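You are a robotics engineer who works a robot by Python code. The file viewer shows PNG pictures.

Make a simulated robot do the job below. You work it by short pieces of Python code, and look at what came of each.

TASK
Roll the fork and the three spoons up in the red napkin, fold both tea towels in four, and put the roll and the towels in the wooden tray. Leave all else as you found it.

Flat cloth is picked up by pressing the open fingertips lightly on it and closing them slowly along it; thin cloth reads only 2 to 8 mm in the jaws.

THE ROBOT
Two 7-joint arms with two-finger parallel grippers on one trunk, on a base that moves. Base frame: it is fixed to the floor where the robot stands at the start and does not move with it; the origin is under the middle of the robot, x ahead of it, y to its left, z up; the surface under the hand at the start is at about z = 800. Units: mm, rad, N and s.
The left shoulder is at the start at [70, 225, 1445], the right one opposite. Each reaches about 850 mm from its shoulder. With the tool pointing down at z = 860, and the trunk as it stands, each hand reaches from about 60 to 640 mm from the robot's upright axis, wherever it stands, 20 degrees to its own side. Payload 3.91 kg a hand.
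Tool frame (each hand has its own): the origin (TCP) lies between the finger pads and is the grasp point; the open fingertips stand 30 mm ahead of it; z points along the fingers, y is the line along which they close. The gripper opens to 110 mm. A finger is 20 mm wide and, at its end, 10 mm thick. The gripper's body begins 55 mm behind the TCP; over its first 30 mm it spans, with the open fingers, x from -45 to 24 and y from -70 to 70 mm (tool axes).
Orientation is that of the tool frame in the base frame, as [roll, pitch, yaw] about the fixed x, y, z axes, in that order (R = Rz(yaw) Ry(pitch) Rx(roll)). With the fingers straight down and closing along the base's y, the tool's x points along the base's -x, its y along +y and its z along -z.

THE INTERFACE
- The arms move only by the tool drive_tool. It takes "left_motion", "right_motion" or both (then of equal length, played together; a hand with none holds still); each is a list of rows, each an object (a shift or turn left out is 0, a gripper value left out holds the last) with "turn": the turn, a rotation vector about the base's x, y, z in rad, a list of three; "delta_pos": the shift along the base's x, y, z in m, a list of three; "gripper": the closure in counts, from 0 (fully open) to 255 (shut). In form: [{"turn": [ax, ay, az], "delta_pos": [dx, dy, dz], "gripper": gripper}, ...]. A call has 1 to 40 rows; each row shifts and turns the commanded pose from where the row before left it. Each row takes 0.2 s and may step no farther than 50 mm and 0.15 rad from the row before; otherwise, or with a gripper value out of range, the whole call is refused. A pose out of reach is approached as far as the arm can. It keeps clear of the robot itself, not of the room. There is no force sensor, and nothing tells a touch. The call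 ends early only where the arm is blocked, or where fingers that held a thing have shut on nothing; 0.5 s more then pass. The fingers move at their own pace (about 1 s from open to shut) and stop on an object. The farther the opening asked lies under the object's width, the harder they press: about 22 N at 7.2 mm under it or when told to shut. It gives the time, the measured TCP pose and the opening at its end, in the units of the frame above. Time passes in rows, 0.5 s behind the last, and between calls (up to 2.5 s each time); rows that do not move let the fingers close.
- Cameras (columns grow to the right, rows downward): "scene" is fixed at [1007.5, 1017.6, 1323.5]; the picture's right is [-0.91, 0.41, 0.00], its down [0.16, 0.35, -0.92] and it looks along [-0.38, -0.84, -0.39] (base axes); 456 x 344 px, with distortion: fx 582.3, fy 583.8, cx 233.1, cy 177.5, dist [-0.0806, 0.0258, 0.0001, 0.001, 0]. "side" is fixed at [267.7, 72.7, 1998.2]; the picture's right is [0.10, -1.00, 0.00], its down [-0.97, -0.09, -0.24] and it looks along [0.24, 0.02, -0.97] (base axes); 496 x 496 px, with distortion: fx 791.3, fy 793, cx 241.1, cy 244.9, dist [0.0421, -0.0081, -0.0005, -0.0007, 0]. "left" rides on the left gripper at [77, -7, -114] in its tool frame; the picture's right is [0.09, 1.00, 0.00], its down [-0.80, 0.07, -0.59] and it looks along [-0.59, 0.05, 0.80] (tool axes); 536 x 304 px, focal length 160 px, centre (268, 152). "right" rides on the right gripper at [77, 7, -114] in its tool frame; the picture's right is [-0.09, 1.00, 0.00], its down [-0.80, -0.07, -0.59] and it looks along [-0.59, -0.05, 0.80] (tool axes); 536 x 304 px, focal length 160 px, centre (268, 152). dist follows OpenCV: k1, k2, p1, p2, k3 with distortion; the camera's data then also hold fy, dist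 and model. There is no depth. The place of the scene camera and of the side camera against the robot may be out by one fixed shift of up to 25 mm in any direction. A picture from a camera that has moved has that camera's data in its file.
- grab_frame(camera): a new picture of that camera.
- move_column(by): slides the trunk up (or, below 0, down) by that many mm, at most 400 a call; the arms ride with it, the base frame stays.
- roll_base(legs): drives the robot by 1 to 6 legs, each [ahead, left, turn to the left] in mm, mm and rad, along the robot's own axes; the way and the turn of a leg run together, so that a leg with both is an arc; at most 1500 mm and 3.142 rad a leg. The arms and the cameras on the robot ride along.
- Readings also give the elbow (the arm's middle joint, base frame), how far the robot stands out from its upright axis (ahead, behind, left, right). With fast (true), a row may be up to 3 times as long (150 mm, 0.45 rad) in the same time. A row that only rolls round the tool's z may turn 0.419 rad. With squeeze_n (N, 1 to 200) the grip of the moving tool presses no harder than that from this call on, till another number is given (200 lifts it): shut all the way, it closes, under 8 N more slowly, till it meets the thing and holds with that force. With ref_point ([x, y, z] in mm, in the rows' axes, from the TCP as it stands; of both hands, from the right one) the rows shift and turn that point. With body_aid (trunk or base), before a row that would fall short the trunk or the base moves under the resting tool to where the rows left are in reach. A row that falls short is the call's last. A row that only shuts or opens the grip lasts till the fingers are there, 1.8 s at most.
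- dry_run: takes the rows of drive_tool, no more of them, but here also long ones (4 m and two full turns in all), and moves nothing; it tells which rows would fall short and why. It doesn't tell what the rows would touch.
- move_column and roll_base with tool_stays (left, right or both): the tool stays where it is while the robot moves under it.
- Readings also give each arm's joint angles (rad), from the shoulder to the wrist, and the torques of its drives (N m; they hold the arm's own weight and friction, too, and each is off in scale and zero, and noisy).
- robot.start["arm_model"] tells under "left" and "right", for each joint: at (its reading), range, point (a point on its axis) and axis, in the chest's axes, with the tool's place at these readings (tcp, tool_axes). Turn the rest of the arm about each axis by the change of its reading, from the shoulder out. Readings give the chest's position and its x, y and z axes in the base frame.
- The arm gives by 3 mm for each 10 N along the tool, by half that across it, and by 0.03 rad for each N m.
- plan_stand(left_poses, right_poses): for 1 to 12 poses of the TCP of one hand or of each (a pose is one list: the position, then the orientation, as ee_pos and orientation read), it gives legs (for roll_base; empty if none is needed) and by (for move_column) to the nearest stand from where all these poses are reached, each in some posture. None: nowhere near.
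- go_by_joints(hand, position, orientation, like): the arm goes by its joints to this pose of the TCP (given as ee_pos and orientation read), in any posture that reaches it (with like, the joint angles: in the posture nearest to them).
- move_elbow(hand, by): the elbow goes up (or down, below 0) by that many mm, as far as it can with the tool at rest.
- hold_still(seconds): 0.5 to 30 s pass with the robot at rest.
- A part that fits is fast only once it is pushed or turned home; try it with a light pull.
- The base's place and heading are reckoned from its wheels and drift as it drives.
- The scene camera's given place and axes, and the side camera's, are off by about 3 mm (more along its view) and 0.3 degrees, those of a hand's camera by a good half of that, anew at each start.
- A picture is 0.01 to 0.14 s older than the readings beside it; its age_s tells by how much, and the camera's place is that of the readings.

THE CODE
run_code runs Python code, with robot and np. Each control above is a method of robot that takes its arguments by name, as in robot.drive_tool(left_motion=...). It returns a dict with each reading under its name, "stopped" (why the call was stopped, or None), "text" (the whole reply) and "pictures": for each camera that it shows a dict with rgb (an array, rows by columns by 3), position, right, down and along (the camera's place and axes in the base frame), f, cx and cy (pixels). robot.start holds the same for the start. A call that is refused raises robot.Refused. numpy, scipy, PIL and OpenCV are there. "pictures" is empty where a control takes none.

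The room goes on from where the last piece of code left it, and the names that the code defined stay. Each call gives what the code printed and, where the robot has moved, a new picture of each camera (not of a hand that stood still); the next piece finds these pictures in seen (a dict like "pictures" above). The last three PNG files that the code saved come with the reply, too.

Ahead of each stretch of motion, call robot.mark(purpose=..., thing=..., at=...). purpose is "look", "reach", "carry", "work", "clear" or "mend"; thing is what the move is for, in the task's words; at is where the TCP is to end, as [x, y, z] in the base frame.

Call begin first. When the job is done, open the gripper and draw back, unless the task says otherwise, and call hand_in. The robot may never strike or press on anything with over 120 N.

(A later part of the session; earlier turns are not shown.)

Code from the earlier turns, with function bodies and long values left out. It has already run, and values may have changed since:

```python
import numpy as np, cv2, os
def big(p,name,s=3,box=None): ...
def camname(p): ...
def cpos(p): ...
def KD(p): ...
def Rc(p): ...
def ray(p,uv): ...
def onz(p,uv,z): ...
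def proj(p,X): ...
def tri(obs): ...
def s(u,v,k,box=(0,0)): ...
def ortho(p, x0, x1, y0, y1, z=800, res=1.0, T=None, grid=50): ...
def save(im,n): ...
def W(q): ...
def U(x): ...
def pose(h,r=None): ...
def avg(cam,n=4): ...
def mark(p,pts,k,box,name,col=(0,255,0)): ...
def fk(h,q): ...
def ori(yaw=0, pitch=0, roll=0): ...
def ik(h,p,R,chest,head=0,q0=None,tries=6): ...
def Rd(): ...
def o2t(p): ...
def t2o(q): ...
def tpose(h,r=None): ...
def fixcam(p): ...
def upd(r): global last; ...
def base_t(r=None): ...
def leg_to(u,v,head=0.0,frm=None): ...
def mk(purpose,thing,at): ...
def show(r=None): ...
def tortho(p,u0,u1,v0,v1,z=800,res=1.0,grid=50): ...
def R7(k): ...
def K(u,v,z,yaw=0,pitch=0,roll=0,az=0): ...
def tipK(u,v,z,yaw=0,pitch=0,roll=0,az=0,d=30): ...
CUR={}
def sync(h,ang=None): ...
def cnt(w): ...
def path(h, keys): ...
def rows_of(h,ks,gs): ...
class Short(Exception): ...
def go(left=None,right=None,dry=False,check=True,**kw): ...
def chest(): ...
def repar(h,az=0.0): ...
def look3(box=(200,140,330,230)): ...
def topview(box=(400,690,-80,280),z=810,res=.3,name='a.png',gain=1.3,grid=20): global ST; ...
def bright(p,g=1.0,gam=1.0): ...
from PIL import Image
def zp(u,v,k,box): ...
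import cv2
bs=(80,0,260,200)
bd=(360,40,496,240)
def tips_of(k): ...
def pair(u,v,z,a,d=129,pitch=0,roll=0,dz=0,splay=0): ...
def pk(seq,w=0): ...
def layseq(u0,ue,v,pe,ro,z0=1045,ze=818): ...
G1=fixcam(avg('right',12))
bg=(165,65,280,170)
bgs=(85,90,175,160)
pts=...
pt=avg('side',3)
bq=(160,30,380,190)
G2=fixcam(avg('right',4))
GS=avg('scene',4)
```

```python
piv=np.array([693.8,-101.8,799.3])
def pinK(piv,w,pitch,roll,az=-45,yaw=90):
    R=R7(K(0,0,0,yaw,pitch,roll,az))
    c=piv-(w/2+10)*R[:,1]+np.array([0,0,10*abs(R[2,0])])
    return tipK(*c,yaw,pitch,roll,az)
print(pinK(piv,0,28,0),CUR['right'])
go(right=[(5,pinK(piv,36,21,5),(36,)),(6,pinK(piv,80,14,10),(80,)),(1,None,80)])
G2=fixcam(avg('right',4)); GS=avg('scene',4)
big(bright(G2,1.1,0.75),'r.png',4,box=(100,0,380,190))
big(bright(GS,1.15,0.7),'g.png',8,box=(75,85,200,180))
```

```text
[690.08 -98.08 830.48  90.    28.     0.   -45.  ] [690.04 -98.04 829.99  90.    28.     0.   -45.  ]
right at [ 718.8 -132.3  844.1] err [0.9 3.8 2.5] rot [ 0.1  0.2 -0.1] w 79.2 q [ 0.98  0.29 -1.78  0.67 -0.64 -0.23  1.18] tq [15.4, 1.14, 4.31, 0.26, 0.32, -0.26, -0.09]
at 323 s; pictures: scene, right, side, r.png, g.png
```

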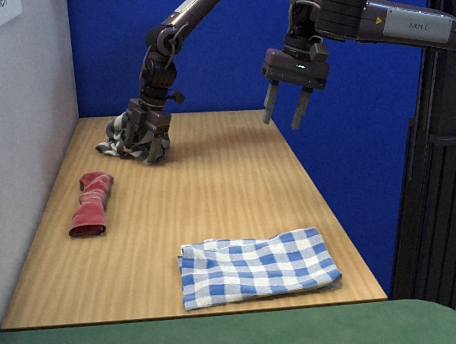

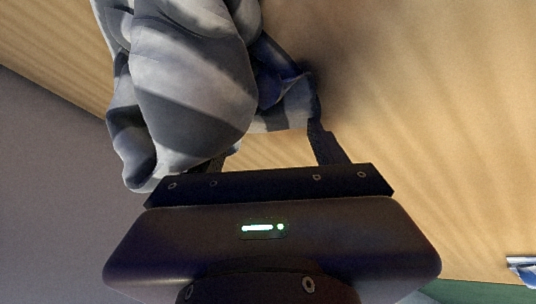

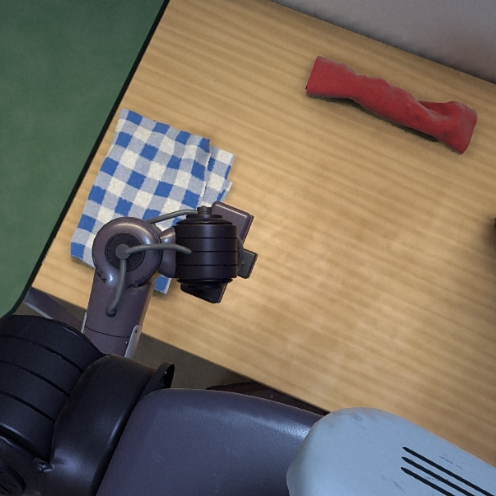

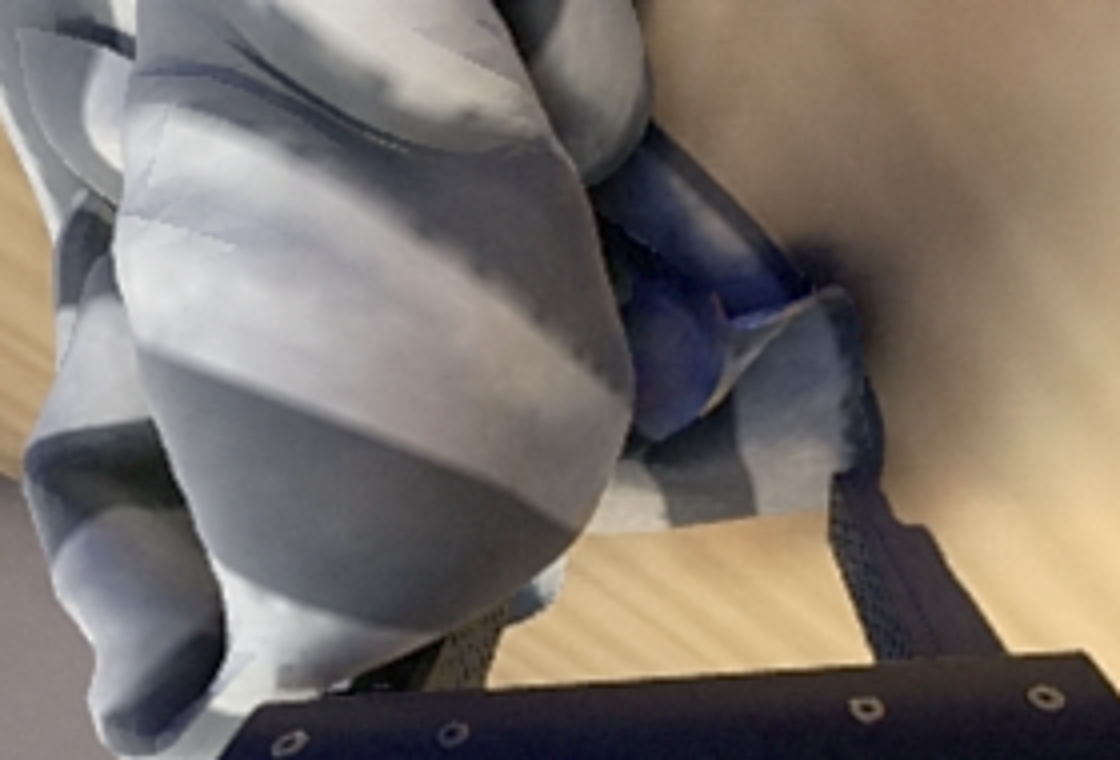

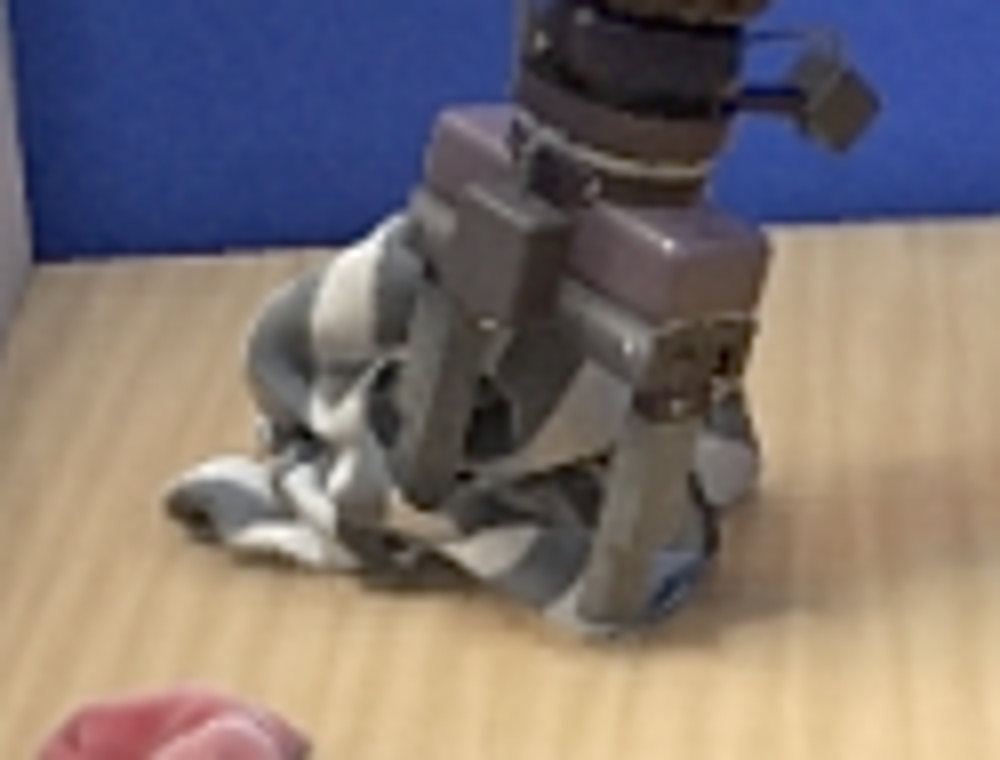

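```python
go(right=[(5,pinK(piv,50,9,12),(50,)),(1,None,48),(4,pinK(piv+[0,0,0.3],48,0,13),48),(1,None,48)])
G2=fixcam(avg('right',4)); GS=avg('scene',4)
big(bright(G2,1.1,0.75),'r.png',5,box=(150,20,370,190))
big(bright(GS,1.15,0.7),'g.png',8,box=(75,85,200,180))
```

```text
right at [ 716.3 -127.8  835.3] err [3.3 2.8 4.2] rot [-0.8 -0.3 -0.3] w 47.7 q [ 0.97  0.14 -1.85  0.3  -0.68  0.21  1.12] tq [12.93, -0.27, 1.8, 0.29, 0.63, 0.1, -0.12]
at 325 s; pictures: scene, right, side, r.png, g.png
```

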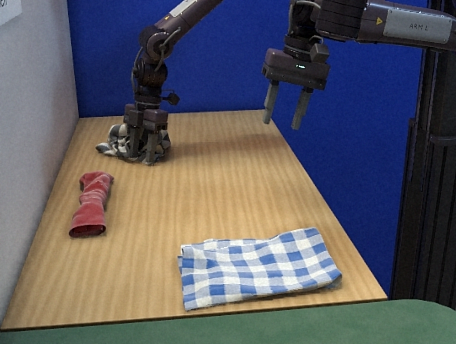

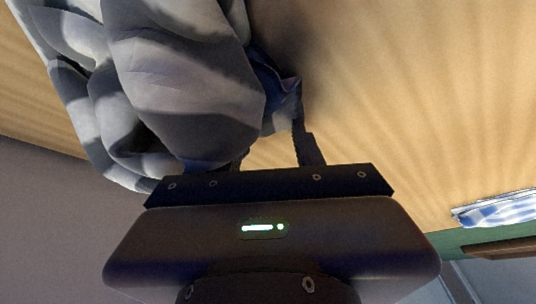

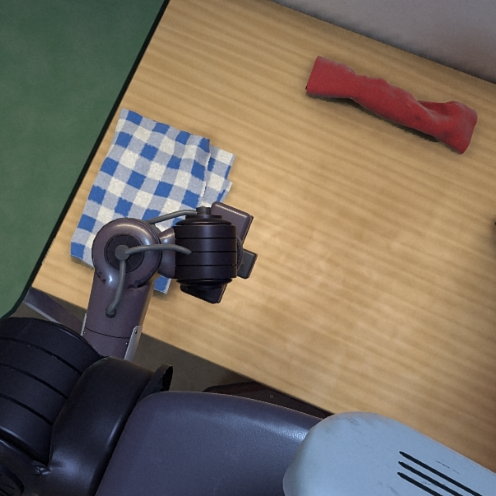

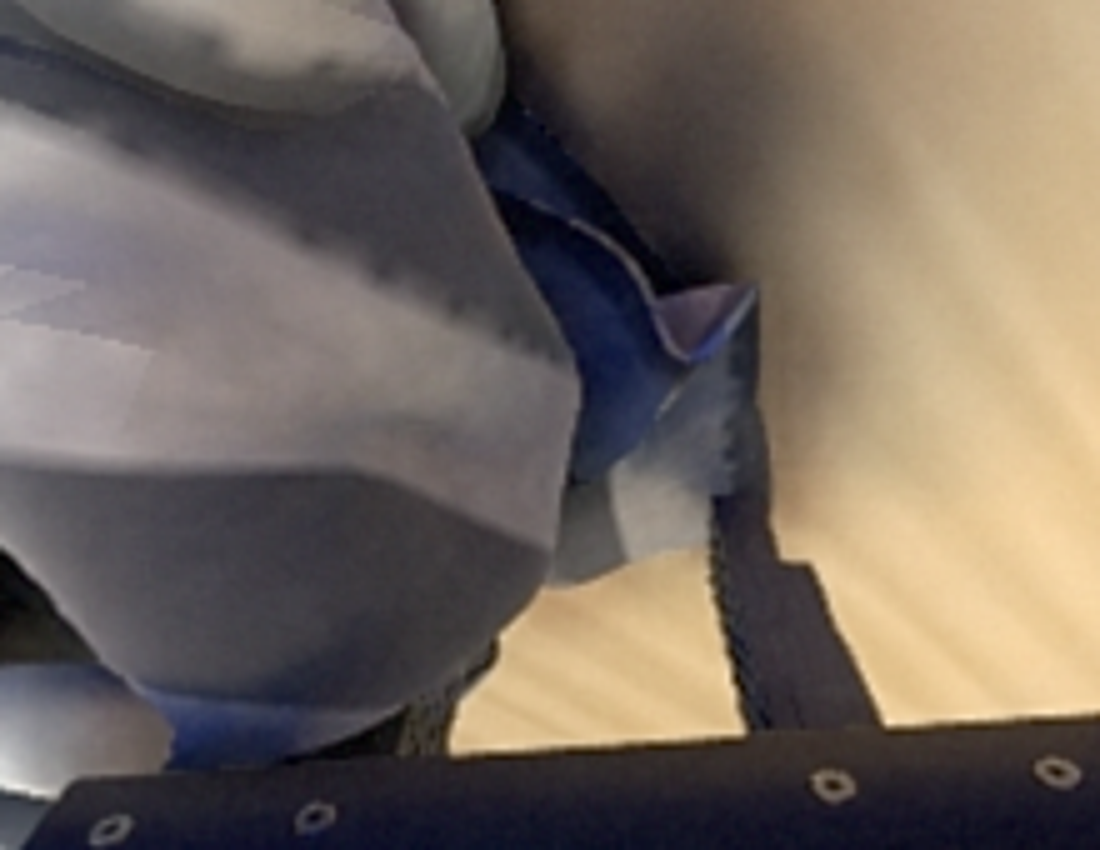

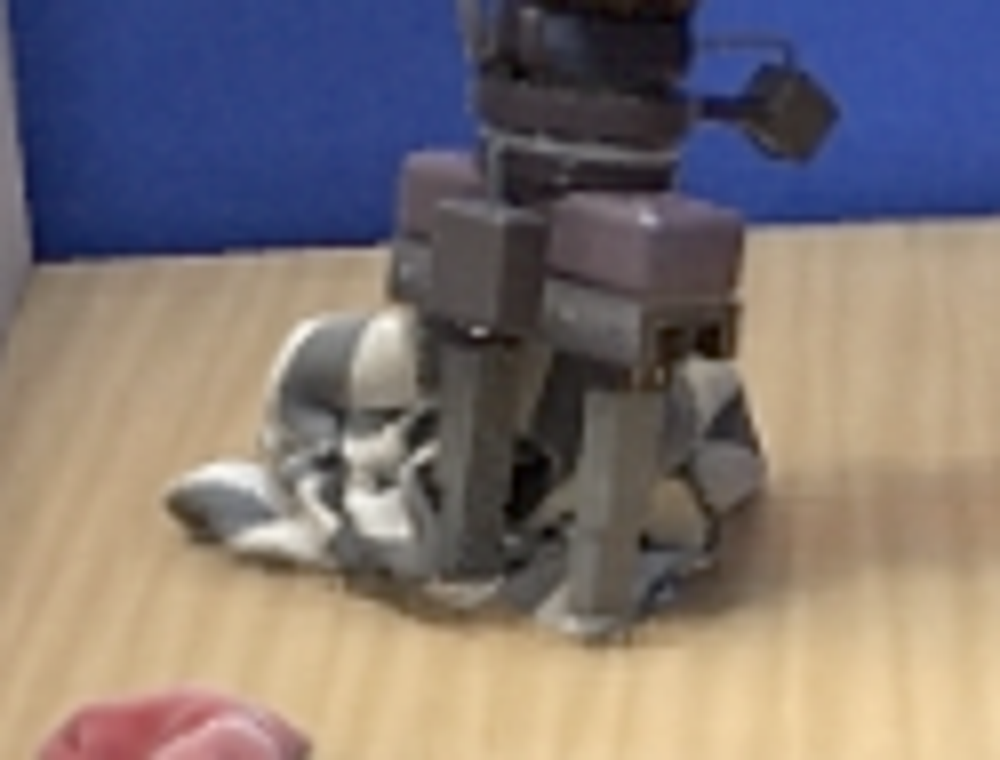

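```python
mk('reach','grey tea towel corner',(714,-130,832))
go(right=[(11,None,(0,)),(2,None,0)])
G2=fixcam(avg('right',4)); GS=avg('scene',4)
big(bright(G2,1.1,0.75),'r.png',5,box=(150,20,370,190))
big(bright(GS,1.15,0.7),'g.png',8,box=(75,85,200,180))
```

```text
right at [ 718.7 -128.1  835.4] err [5.7 2.5 4.3] rot [-0.3 -0.5 -0.1] w 6.3 q [ 0.96  0.14 -1.83  0.29 -0.68  0.21  1.09] tq [10.18, -0.27, 1.3, 1.13, -0.81, 0.32, -0.04]
at 333 s; pictures: scene, right, side, r.png, g.png
```

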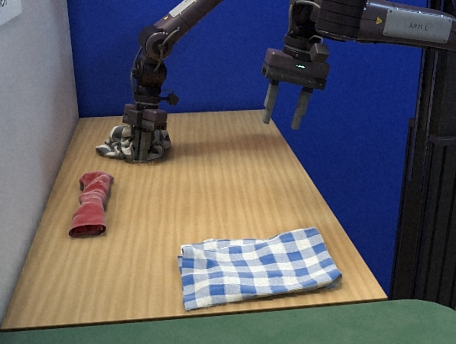

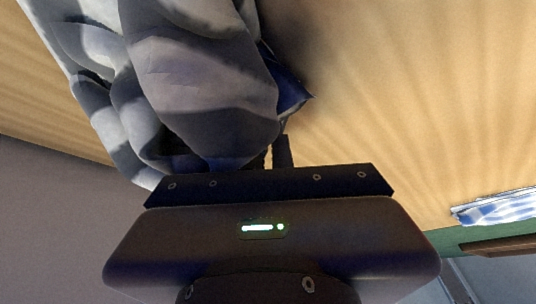

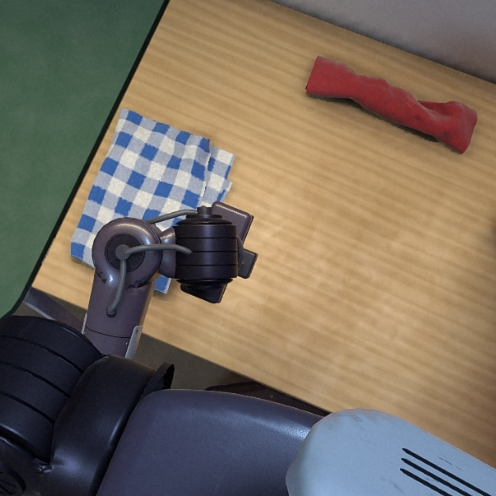

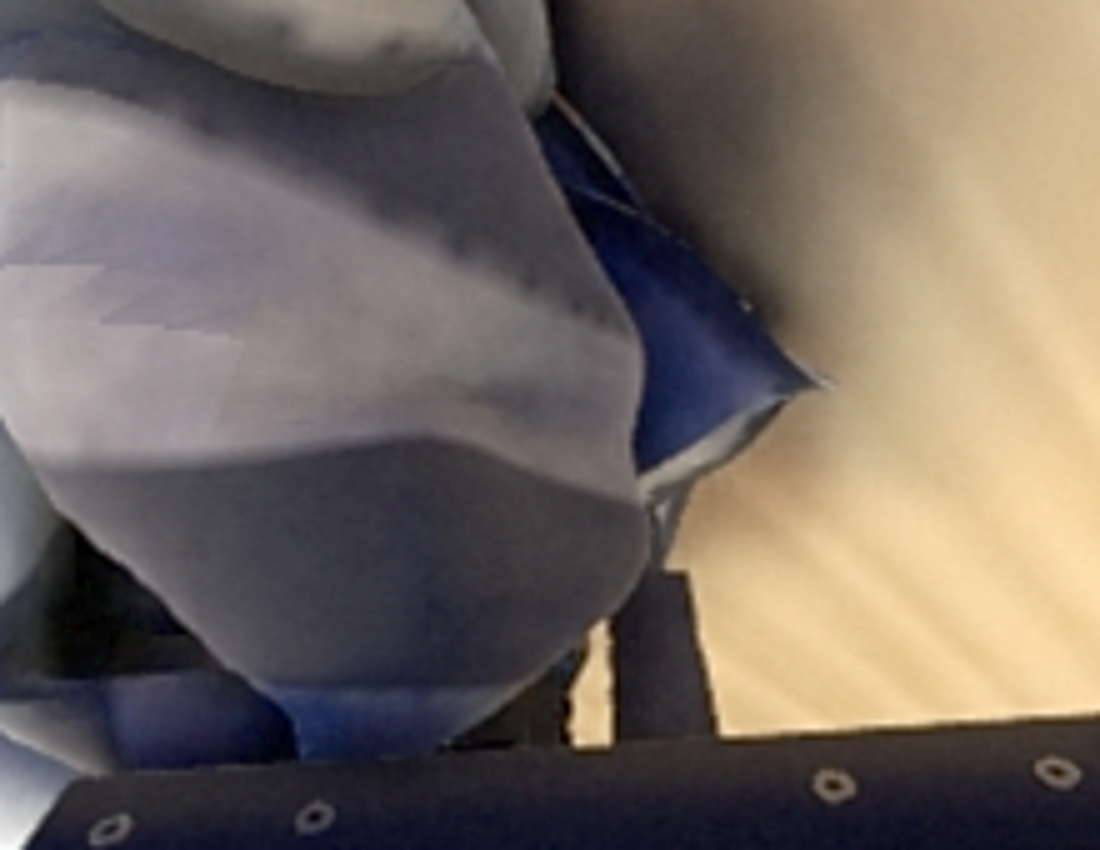

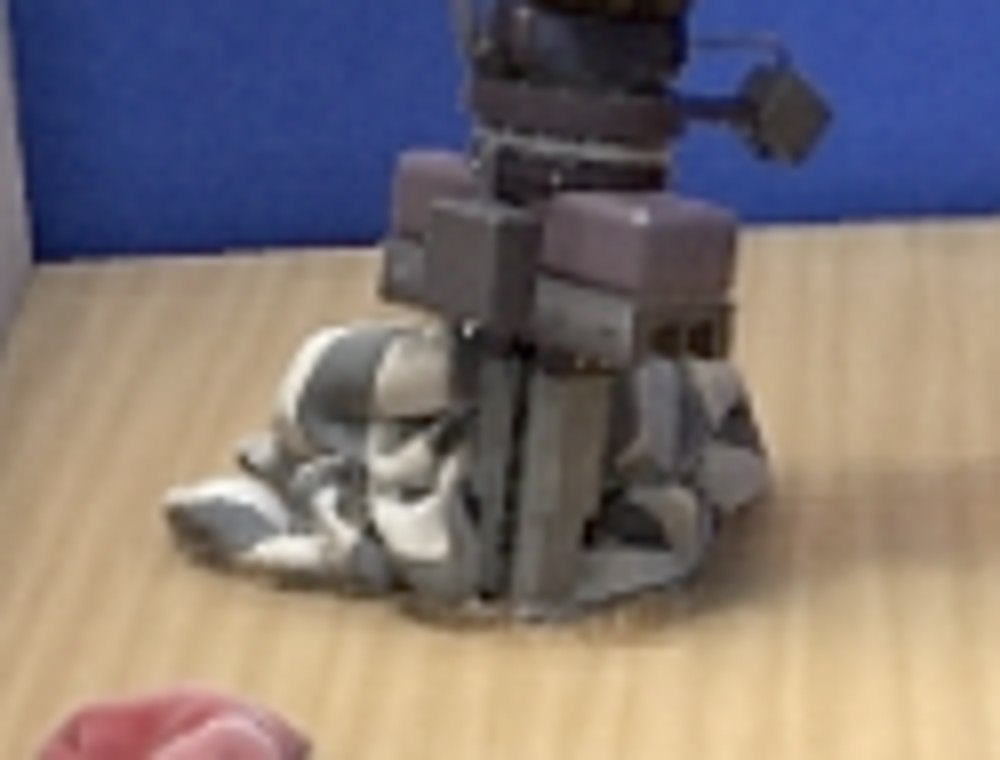

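```python
repar('right',0); print(CUR['right'])
mk('carry','grey tea towel',(635,0,1385))
keys=[(3,tipK(708,-118,845,45,12,8),0),(6,tipK(665,-70,1000,48,20,4),0),(7,tipK(650,-25,1190,55,42),0),(9,tipK(660,5,1380,65,62),0)]
L=[(3,None,46),(6,tipK(480,270,1000,-90,14,-8),50),(7,tipK(530,280,1005,-90,14,-20),54),(9,tipK(560,280,1010,-90,12,-30),54)]
go(left=L,right=keys)
robot.hold_still(seconds=4.0)
A={c:robot.grab_frame(camera=c)['pictures'][c] for c in ['scene','side','left','right']}
big(A['scene'],'sc.png',5,box=bs)
big(bright(A['side'],1.2,0.8),'sd.png',5,box=bd)
```

```text
[ 713.07 -130.61  831.08   45.74    9.15    9.27    0.  ]
left at [ 553.6  296.1 1034.3] err [-0.2  1.4 -1.1] rot [-0.2 -0.   0.3] w 54.0 q [ 0.03 -0.18  0.21  1.84  1.22 -1.97 -2.9 ] tq [8.15, -0.26, -1.67, 6.41, -0.15, -0.4, -0.08]
right at [ 633.5    7.8 1394.7] err [0.  2.8 0.6] rot [ 0.1 -0.1 -0.2] w 4.1 q [ 2.47  0.35 -2.01  2.24 -1.28 -0.44  2.3 ] tq [12.0, 1.48, 6.52, -5.48, -0.69, -1.0, -0.12]
at 346 s; pictures: scene, right, left, side, sc.png, sd.png
```

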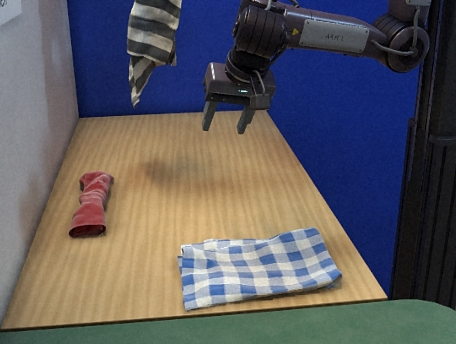

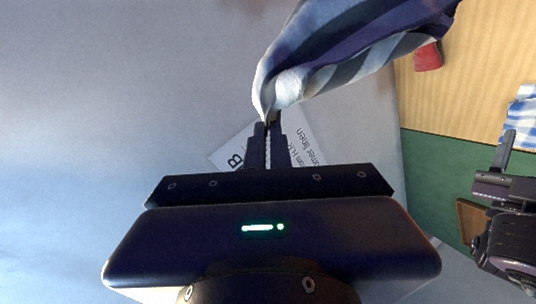

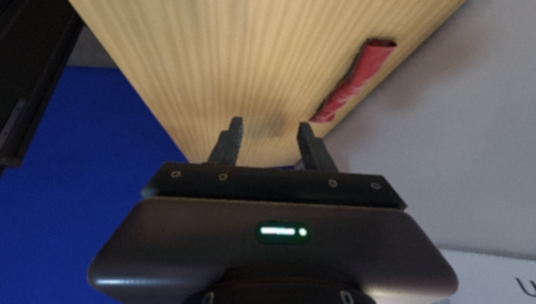

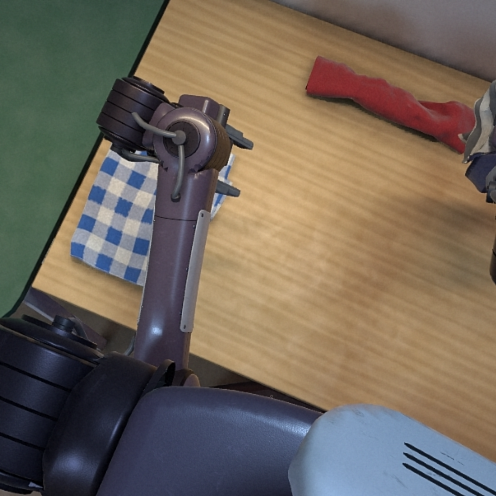

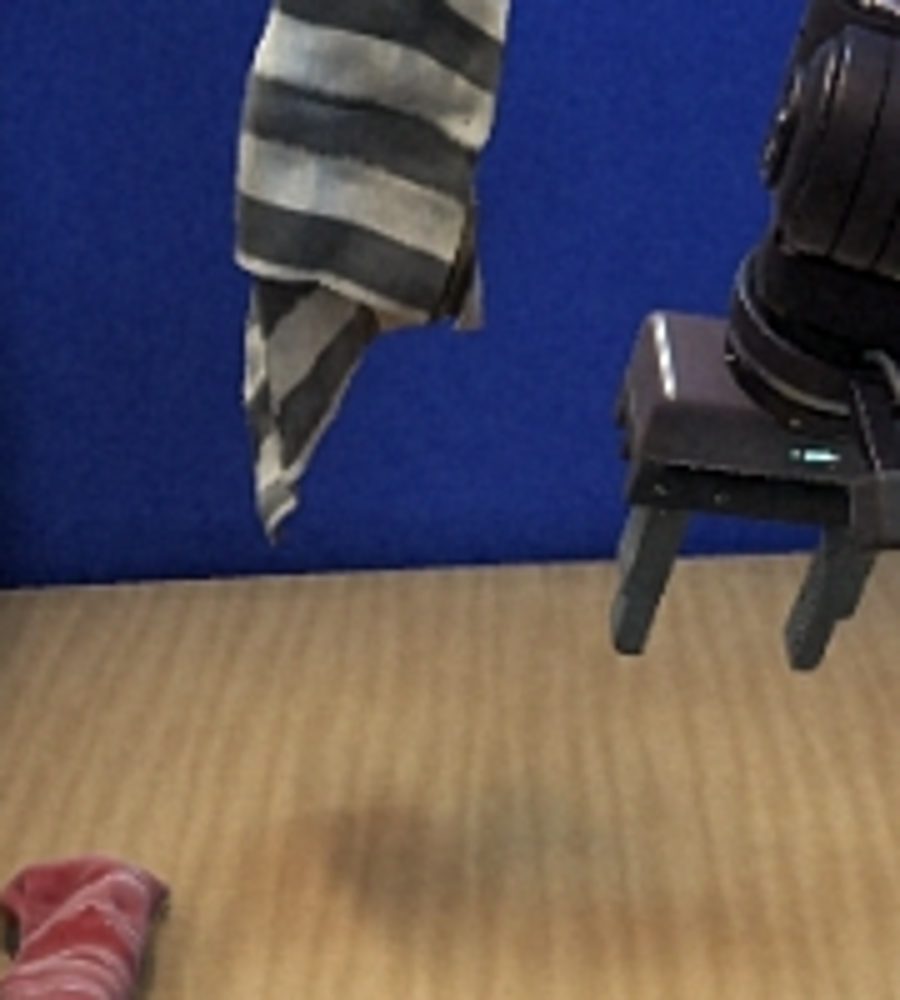

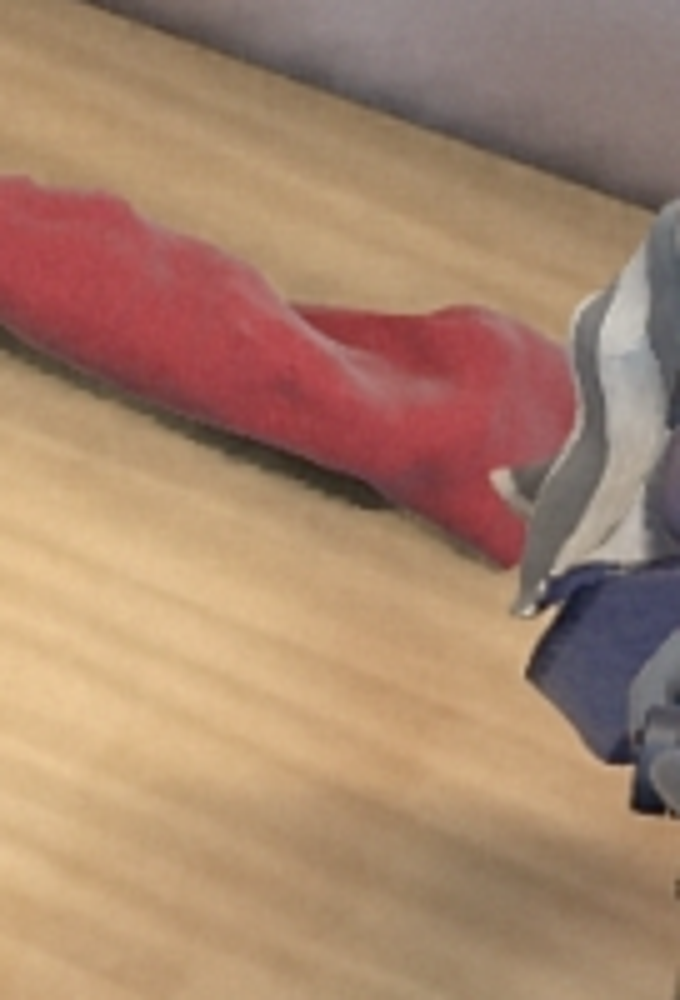

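```python
A={c:avg(c,5) for c in ['scene','side','right']}; A['right']=fixcam(A['right'])
b1=(110,0,200,120); b2=(440,60,496,220); b3=(235,0,485,150)
big(bright(A['scene'],1.2,0.7),'sc.png',9,box=b1)
big(bright(A['side'],1.2,0.75),'sd.png',7,box=b2)
big(bright(A['right'],1.2,0.65),'r.png',5,box=b3)
for a,b in [((275,541),(493,472)),((435,322),(515,612)),((240,262),(578,315)),((480,328),(605,762)),((455,328),(530,675))]:
    X,e=tri([(A['scene'],s(*a,5,bs)),(A['side'],s(*b,5,bd))]); print(U(X).round(0),np.round(e,1).tolist())
```

```text
[723.  26. 979.] [[-1.7, -0.8], [-1.4, 2.7]]
[ 648.   20. 1070.] [[-1.0, -0.5], [-0.9, 1.6]]
[ 723.   33. 1097.] [[2.0, 1.0], [1.8, -3.6]]
[ 626.  -15. 1059.] [[-0.2, -0.1], [-0.2, 0.3]]
[ 638.   10. 1064.] [[-0.3, -0.2], [-0.3, 0.5]]
at 346 s; pictures: sc.png, sd.png, r.png
```

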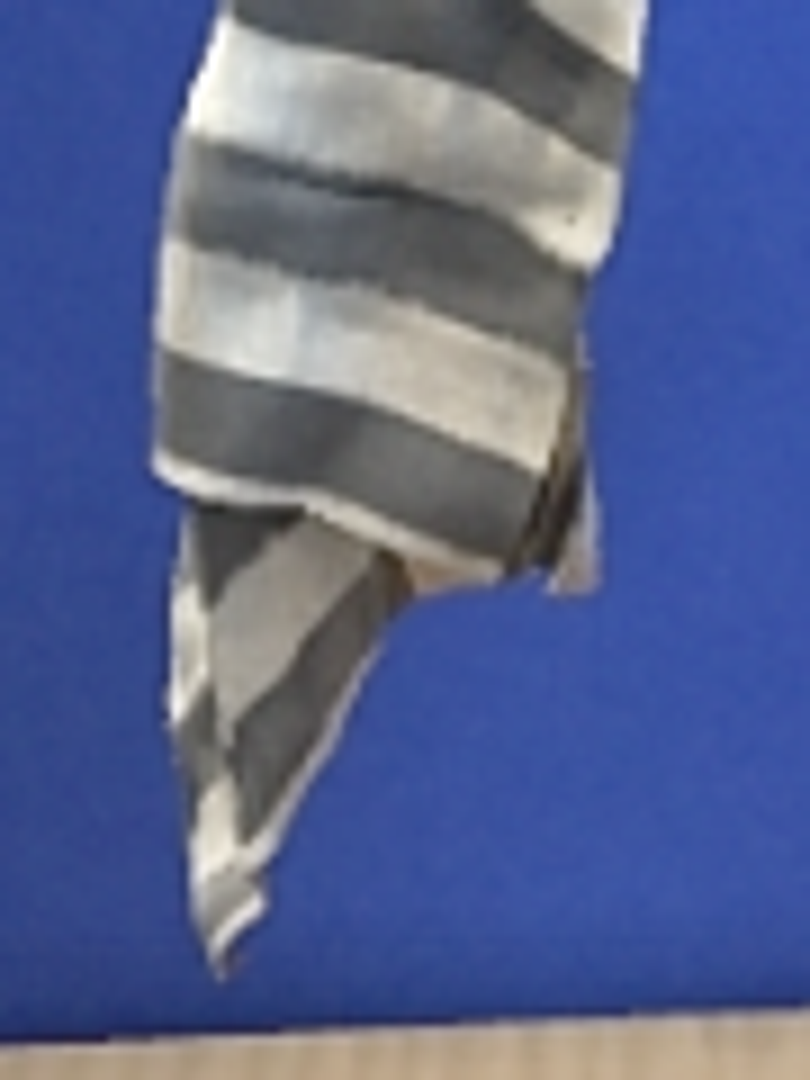

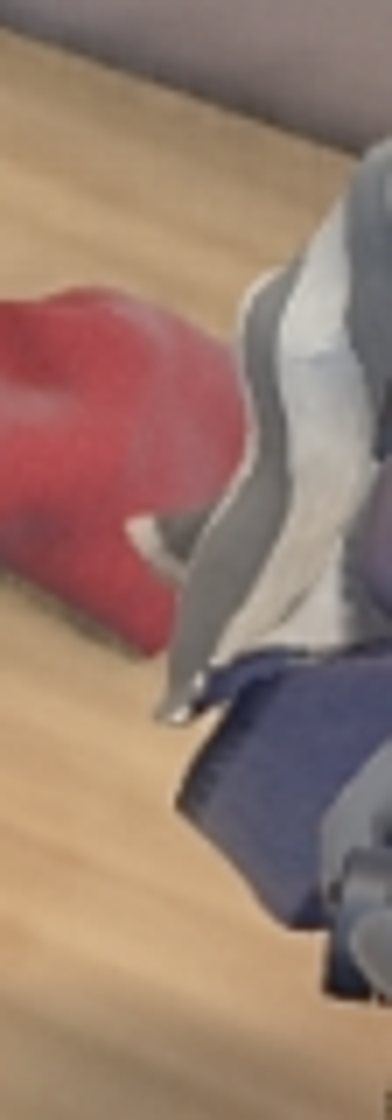

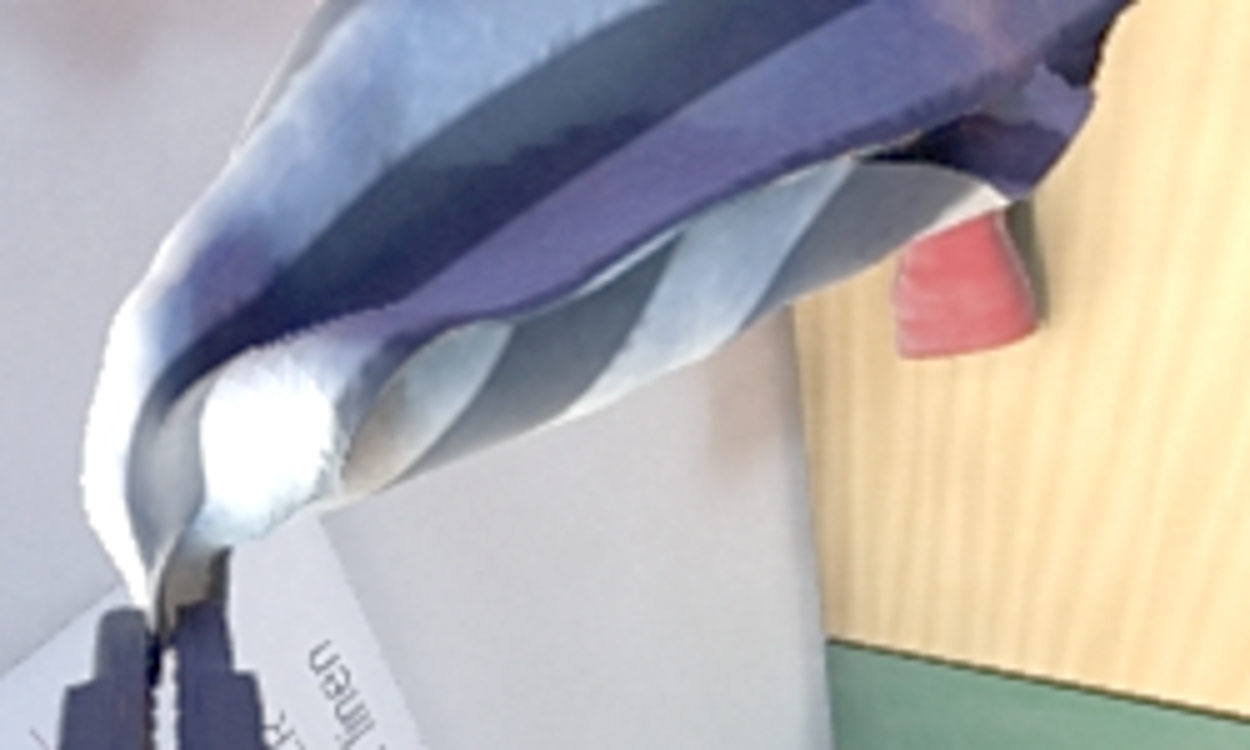

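```python
for pt_,u_ in [(12,600),(20,610),(28,620)]:
    keys=[(6,tipK((660+u_)/2,40,1315,80,(62+pt_)/2),0),(6,tipK(u_,80,1240,100,pt_),0)]
    print(pt_,end=': ')
    try: go(right=keys,dry=True)
    except Exception as e: print(e)
```

```text
12: 12 every row is in reach
20: 12 every row is in reach
28: 12 every row is in reach
at 346 s; pictures: scene, side
```

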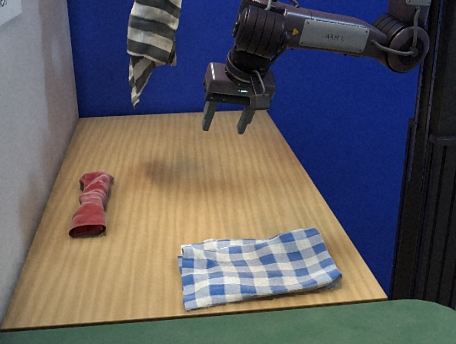

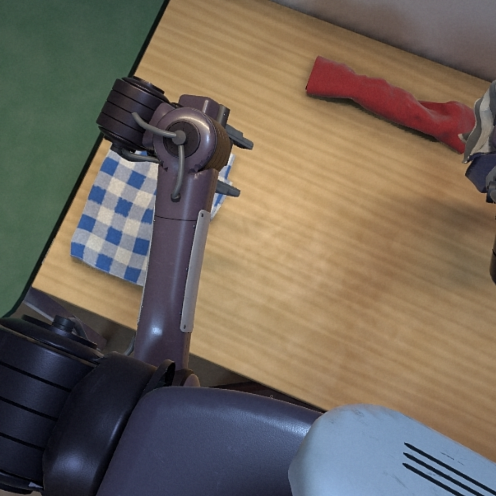

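```python
keys=[(7,tipK(632,35,1315,38,37),0),(7,tipK(610,60,1245,10,12),0)]
mk('carry','grey tea towel',(604,60,1274))
go(right=keys)
robot.hold_still(seconds=3.0)
A={c:avg(c,3) for c in ['scene','side','right','left']}; A['right']=fixcam(A['right'])
b1=(130,0,260,190); b2=(370,80,496,260); b3=(170,20,370,190)
big(bright(A['scene'],1.2,0.7),'sc.png',6,box=b1)
big(bright(A['side'],1.2,0.75),'sd.png',6,box=b2)
big(bright(A['right'],1.2,0.65),'r.png',5,box=b3)
```

```text
right at [ 603.5   62.7 1275.3] err [-0.3  2.7  1. ] rot [-0.1 -0.   0.1] w 4.1 q [ 2.13  0.24 -1.91  1.78 -1.25  0.28  2.92] tq [14.69, 2.14, 8.24, -4.72, 0.2, -0.27, -0.1]
at 353 s; pictures: scene, right, side, sc.png, sd.png, r.png
```

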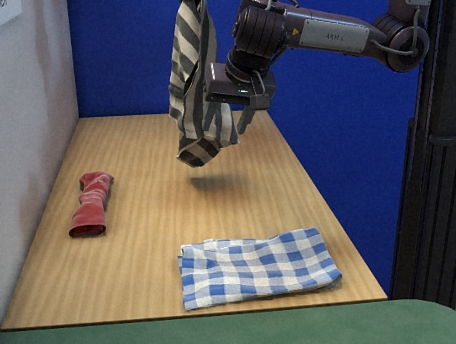

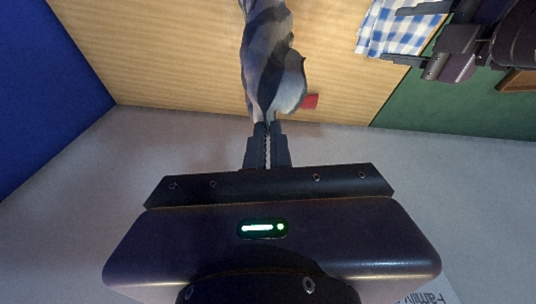

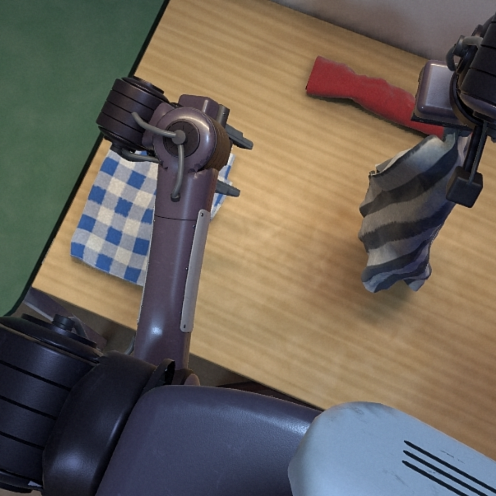

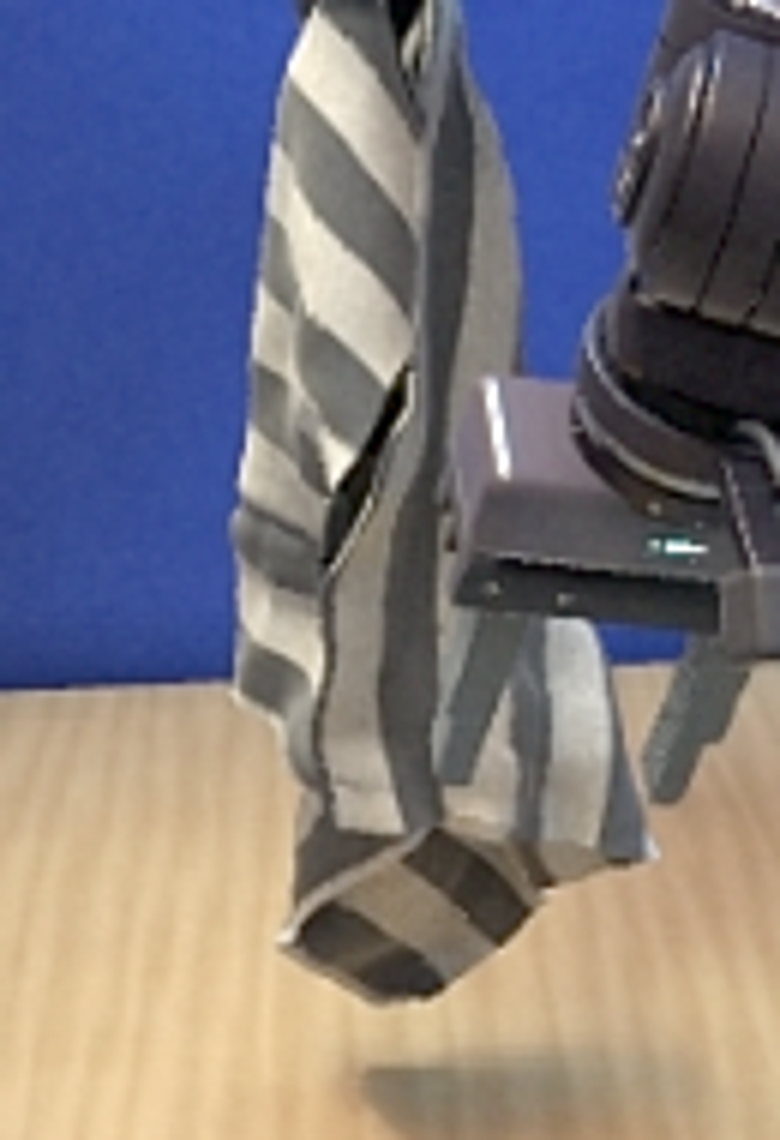

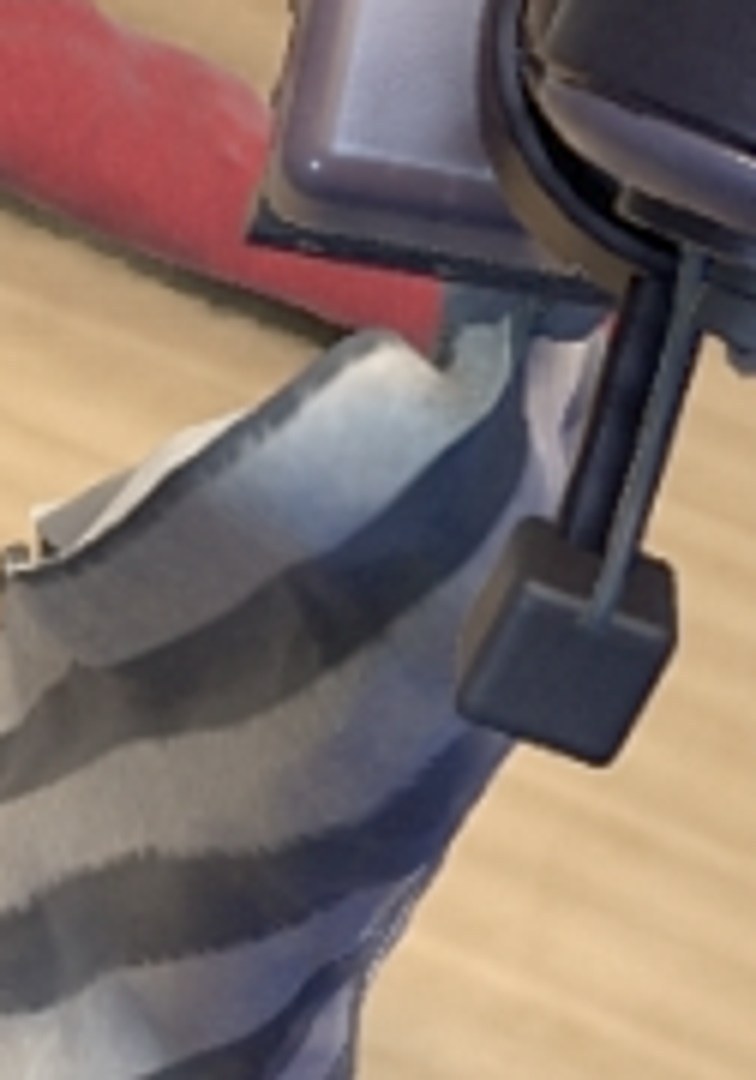

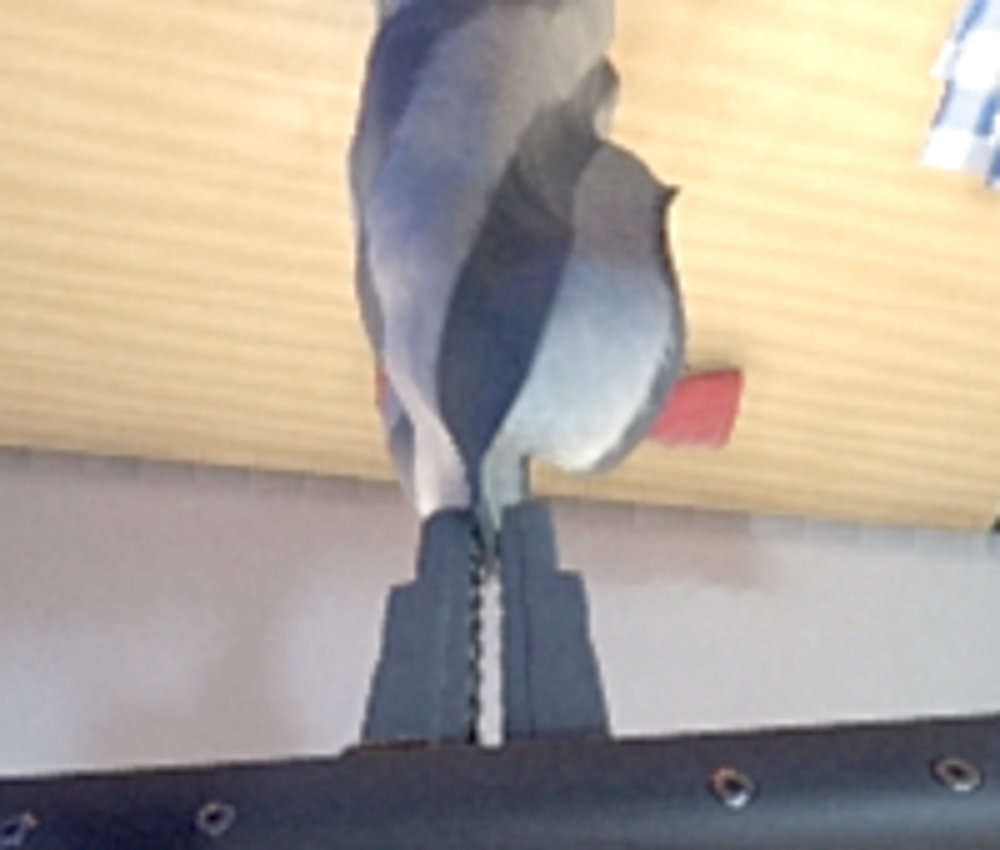

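```python
b2=(340,125,460,305); b3=(225,0,335,125)
big(bright(A['side'],1.2,0.75),'sd.png',6,box=b2)
big(bright(A['right'],1.1,0.7),'r.png',8,box=b3)
b1=(160,70,250,180)
big(bright(A['scene'],1.2,0.7),'sc.png',10,box=b1)
```

```text
at 353 s; pictures: sd.png, r.png, sc.png
```

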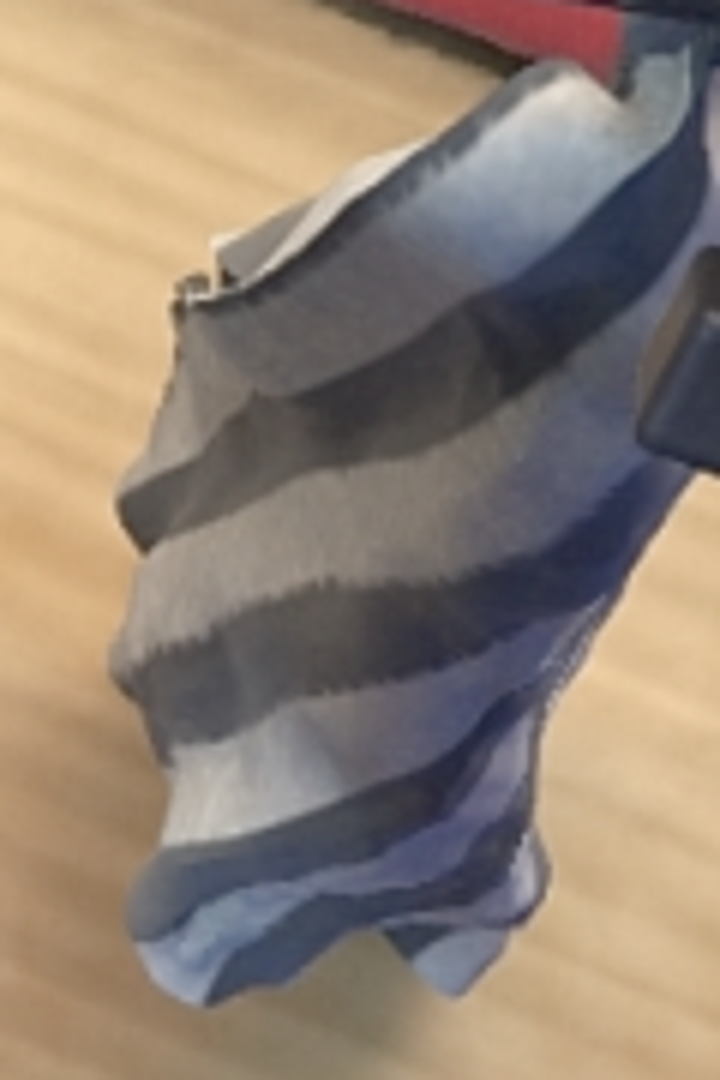

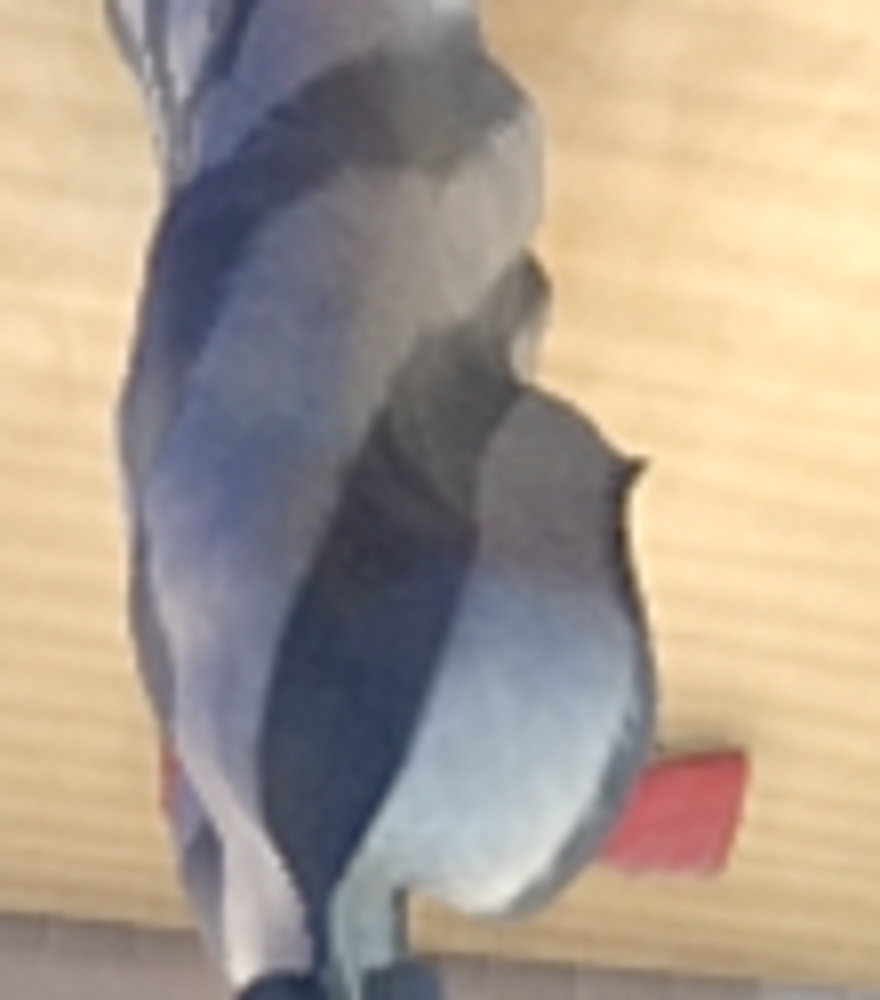

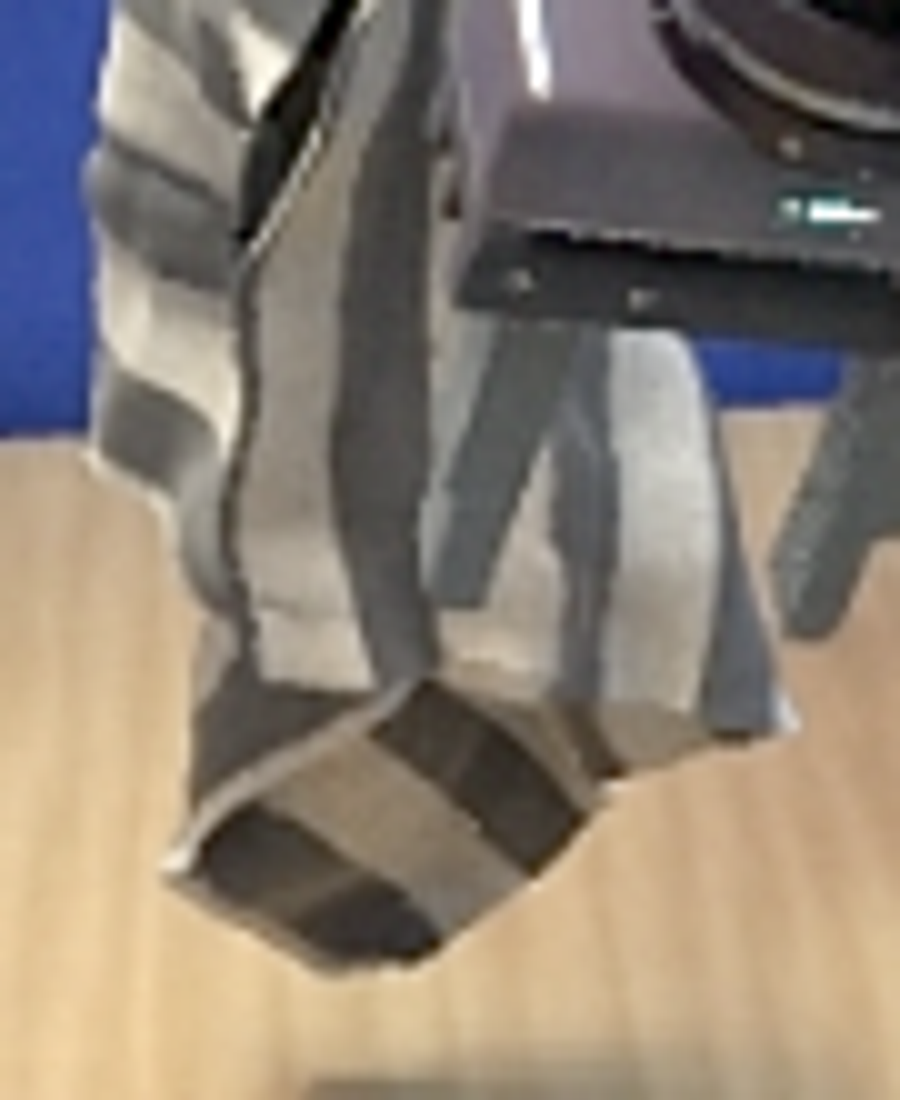

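```python
def epi(pa,uva,pb,zs):
    return [ (z,U(onz(pa,uva,z))[:2].round(0).tolist(),np.array(proj(pb,onz(pa,uva,z))).ravel()) for z in zs]
from PIL import ImageDraw
def zoomimg(p,k,box,g=1.15,gam=0.75):
    q=bright(p,g,gam)['rgb'][box[1]:box[3],box[0]:box[2]]
    return Image.fromarray(cv2.resize(q,None,fx=k,fy=k,interpolation=cv2.INTER_CUBIC))
def epidraw(pa,ka,ba,ptsa,pb,kb,bb,name,vs=np.arange(-40,201,20)):
    im=zoomimg(pb,kb,bb); d=ImageDraw.Draw(im); cols=['red','lime','cyan','yellow','magenta','orange','white']
    for i,(n,a) in enumerate(ptsa.items()):
        uv=s(*a,ka,ba); c=U(np.array(pa['position'],float)); X=U(onz(pa,uv,900)); dirv=X-c
        for v in vs:
            Y=c+dirv*(v-c[1])/dirv[1]; px=(np.array(proj(pb,W(Y))).ravel()+0.5-np.array(bb[:2]))*kb
            d.ellipse([px[0]-2,px[1]-2,px[0]+2,px[1]+2],fill=cols[i%7]); d.text((px[0]+3,px[1]-11),f'{v}',fill=cols[i%7])
        print(n,cols[i%7],[ (c+dirv*(v-c[1])/dirv[1]).round(0).tolist() for v in (0,100)])
    im.save(name)
epidraw(A['scene'],10,b1,{'c2':(258,682),'C':(165,875),'lobe':(800,725),'f1':(92,455),'low':(340,975),'knee':(415,678),'edge':(245,262)},A['side'],6,(320,125,460,305),'e.png')
```

```text
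Traceback (most recent call last):
  File "code131", line 16, in <module>
    epidraw(A['scene'],10,b1,{'c2':(258,682),'C':(165,875),'lobe':(800,725),'f1':(92,455),'low':(340,975),'knee':(415,678),'edge':(245,262)},A['side'],6,(320,125,460,305),'e.png')
    ~~~~~~~^^^^^^^^^^^^^^^^^^^^^^^^^^^^^^^^^^^^^^^^^^^^^^^^^^^^^^^^^^^^^^^^^^^^^^^^^^^^^^^^^^^^^^^^^^^^^^^^^^^^^^^^^^^^^^^^^^^^^^^^^^^^^^^^^^^^^^^^^^^^^^^^^^^^^^^^^^^^^^^^^^^^^^^^
  File "code131", line 8, in epidraw
    im=zoomimg(pb,kb,bb); d=ImageDraw.Draw(im); cols=['red','lime','cyan','yellow','magenta','orange','white']
  File "code131", line 5, in zoomimg
    q=bright(p,g,gam)['rgb'][box[1]:box[3],box[0]:box[2]]
      ~~~~~~~~~~~~~~~^^^^^^^
IndexError: only integers, slices (`:`), ellipsis (`...`), numpy.newaxis (`None`) and integer or boolean arrays are valid indices
at 353 s; pictures: none, as the robot has not moved
```

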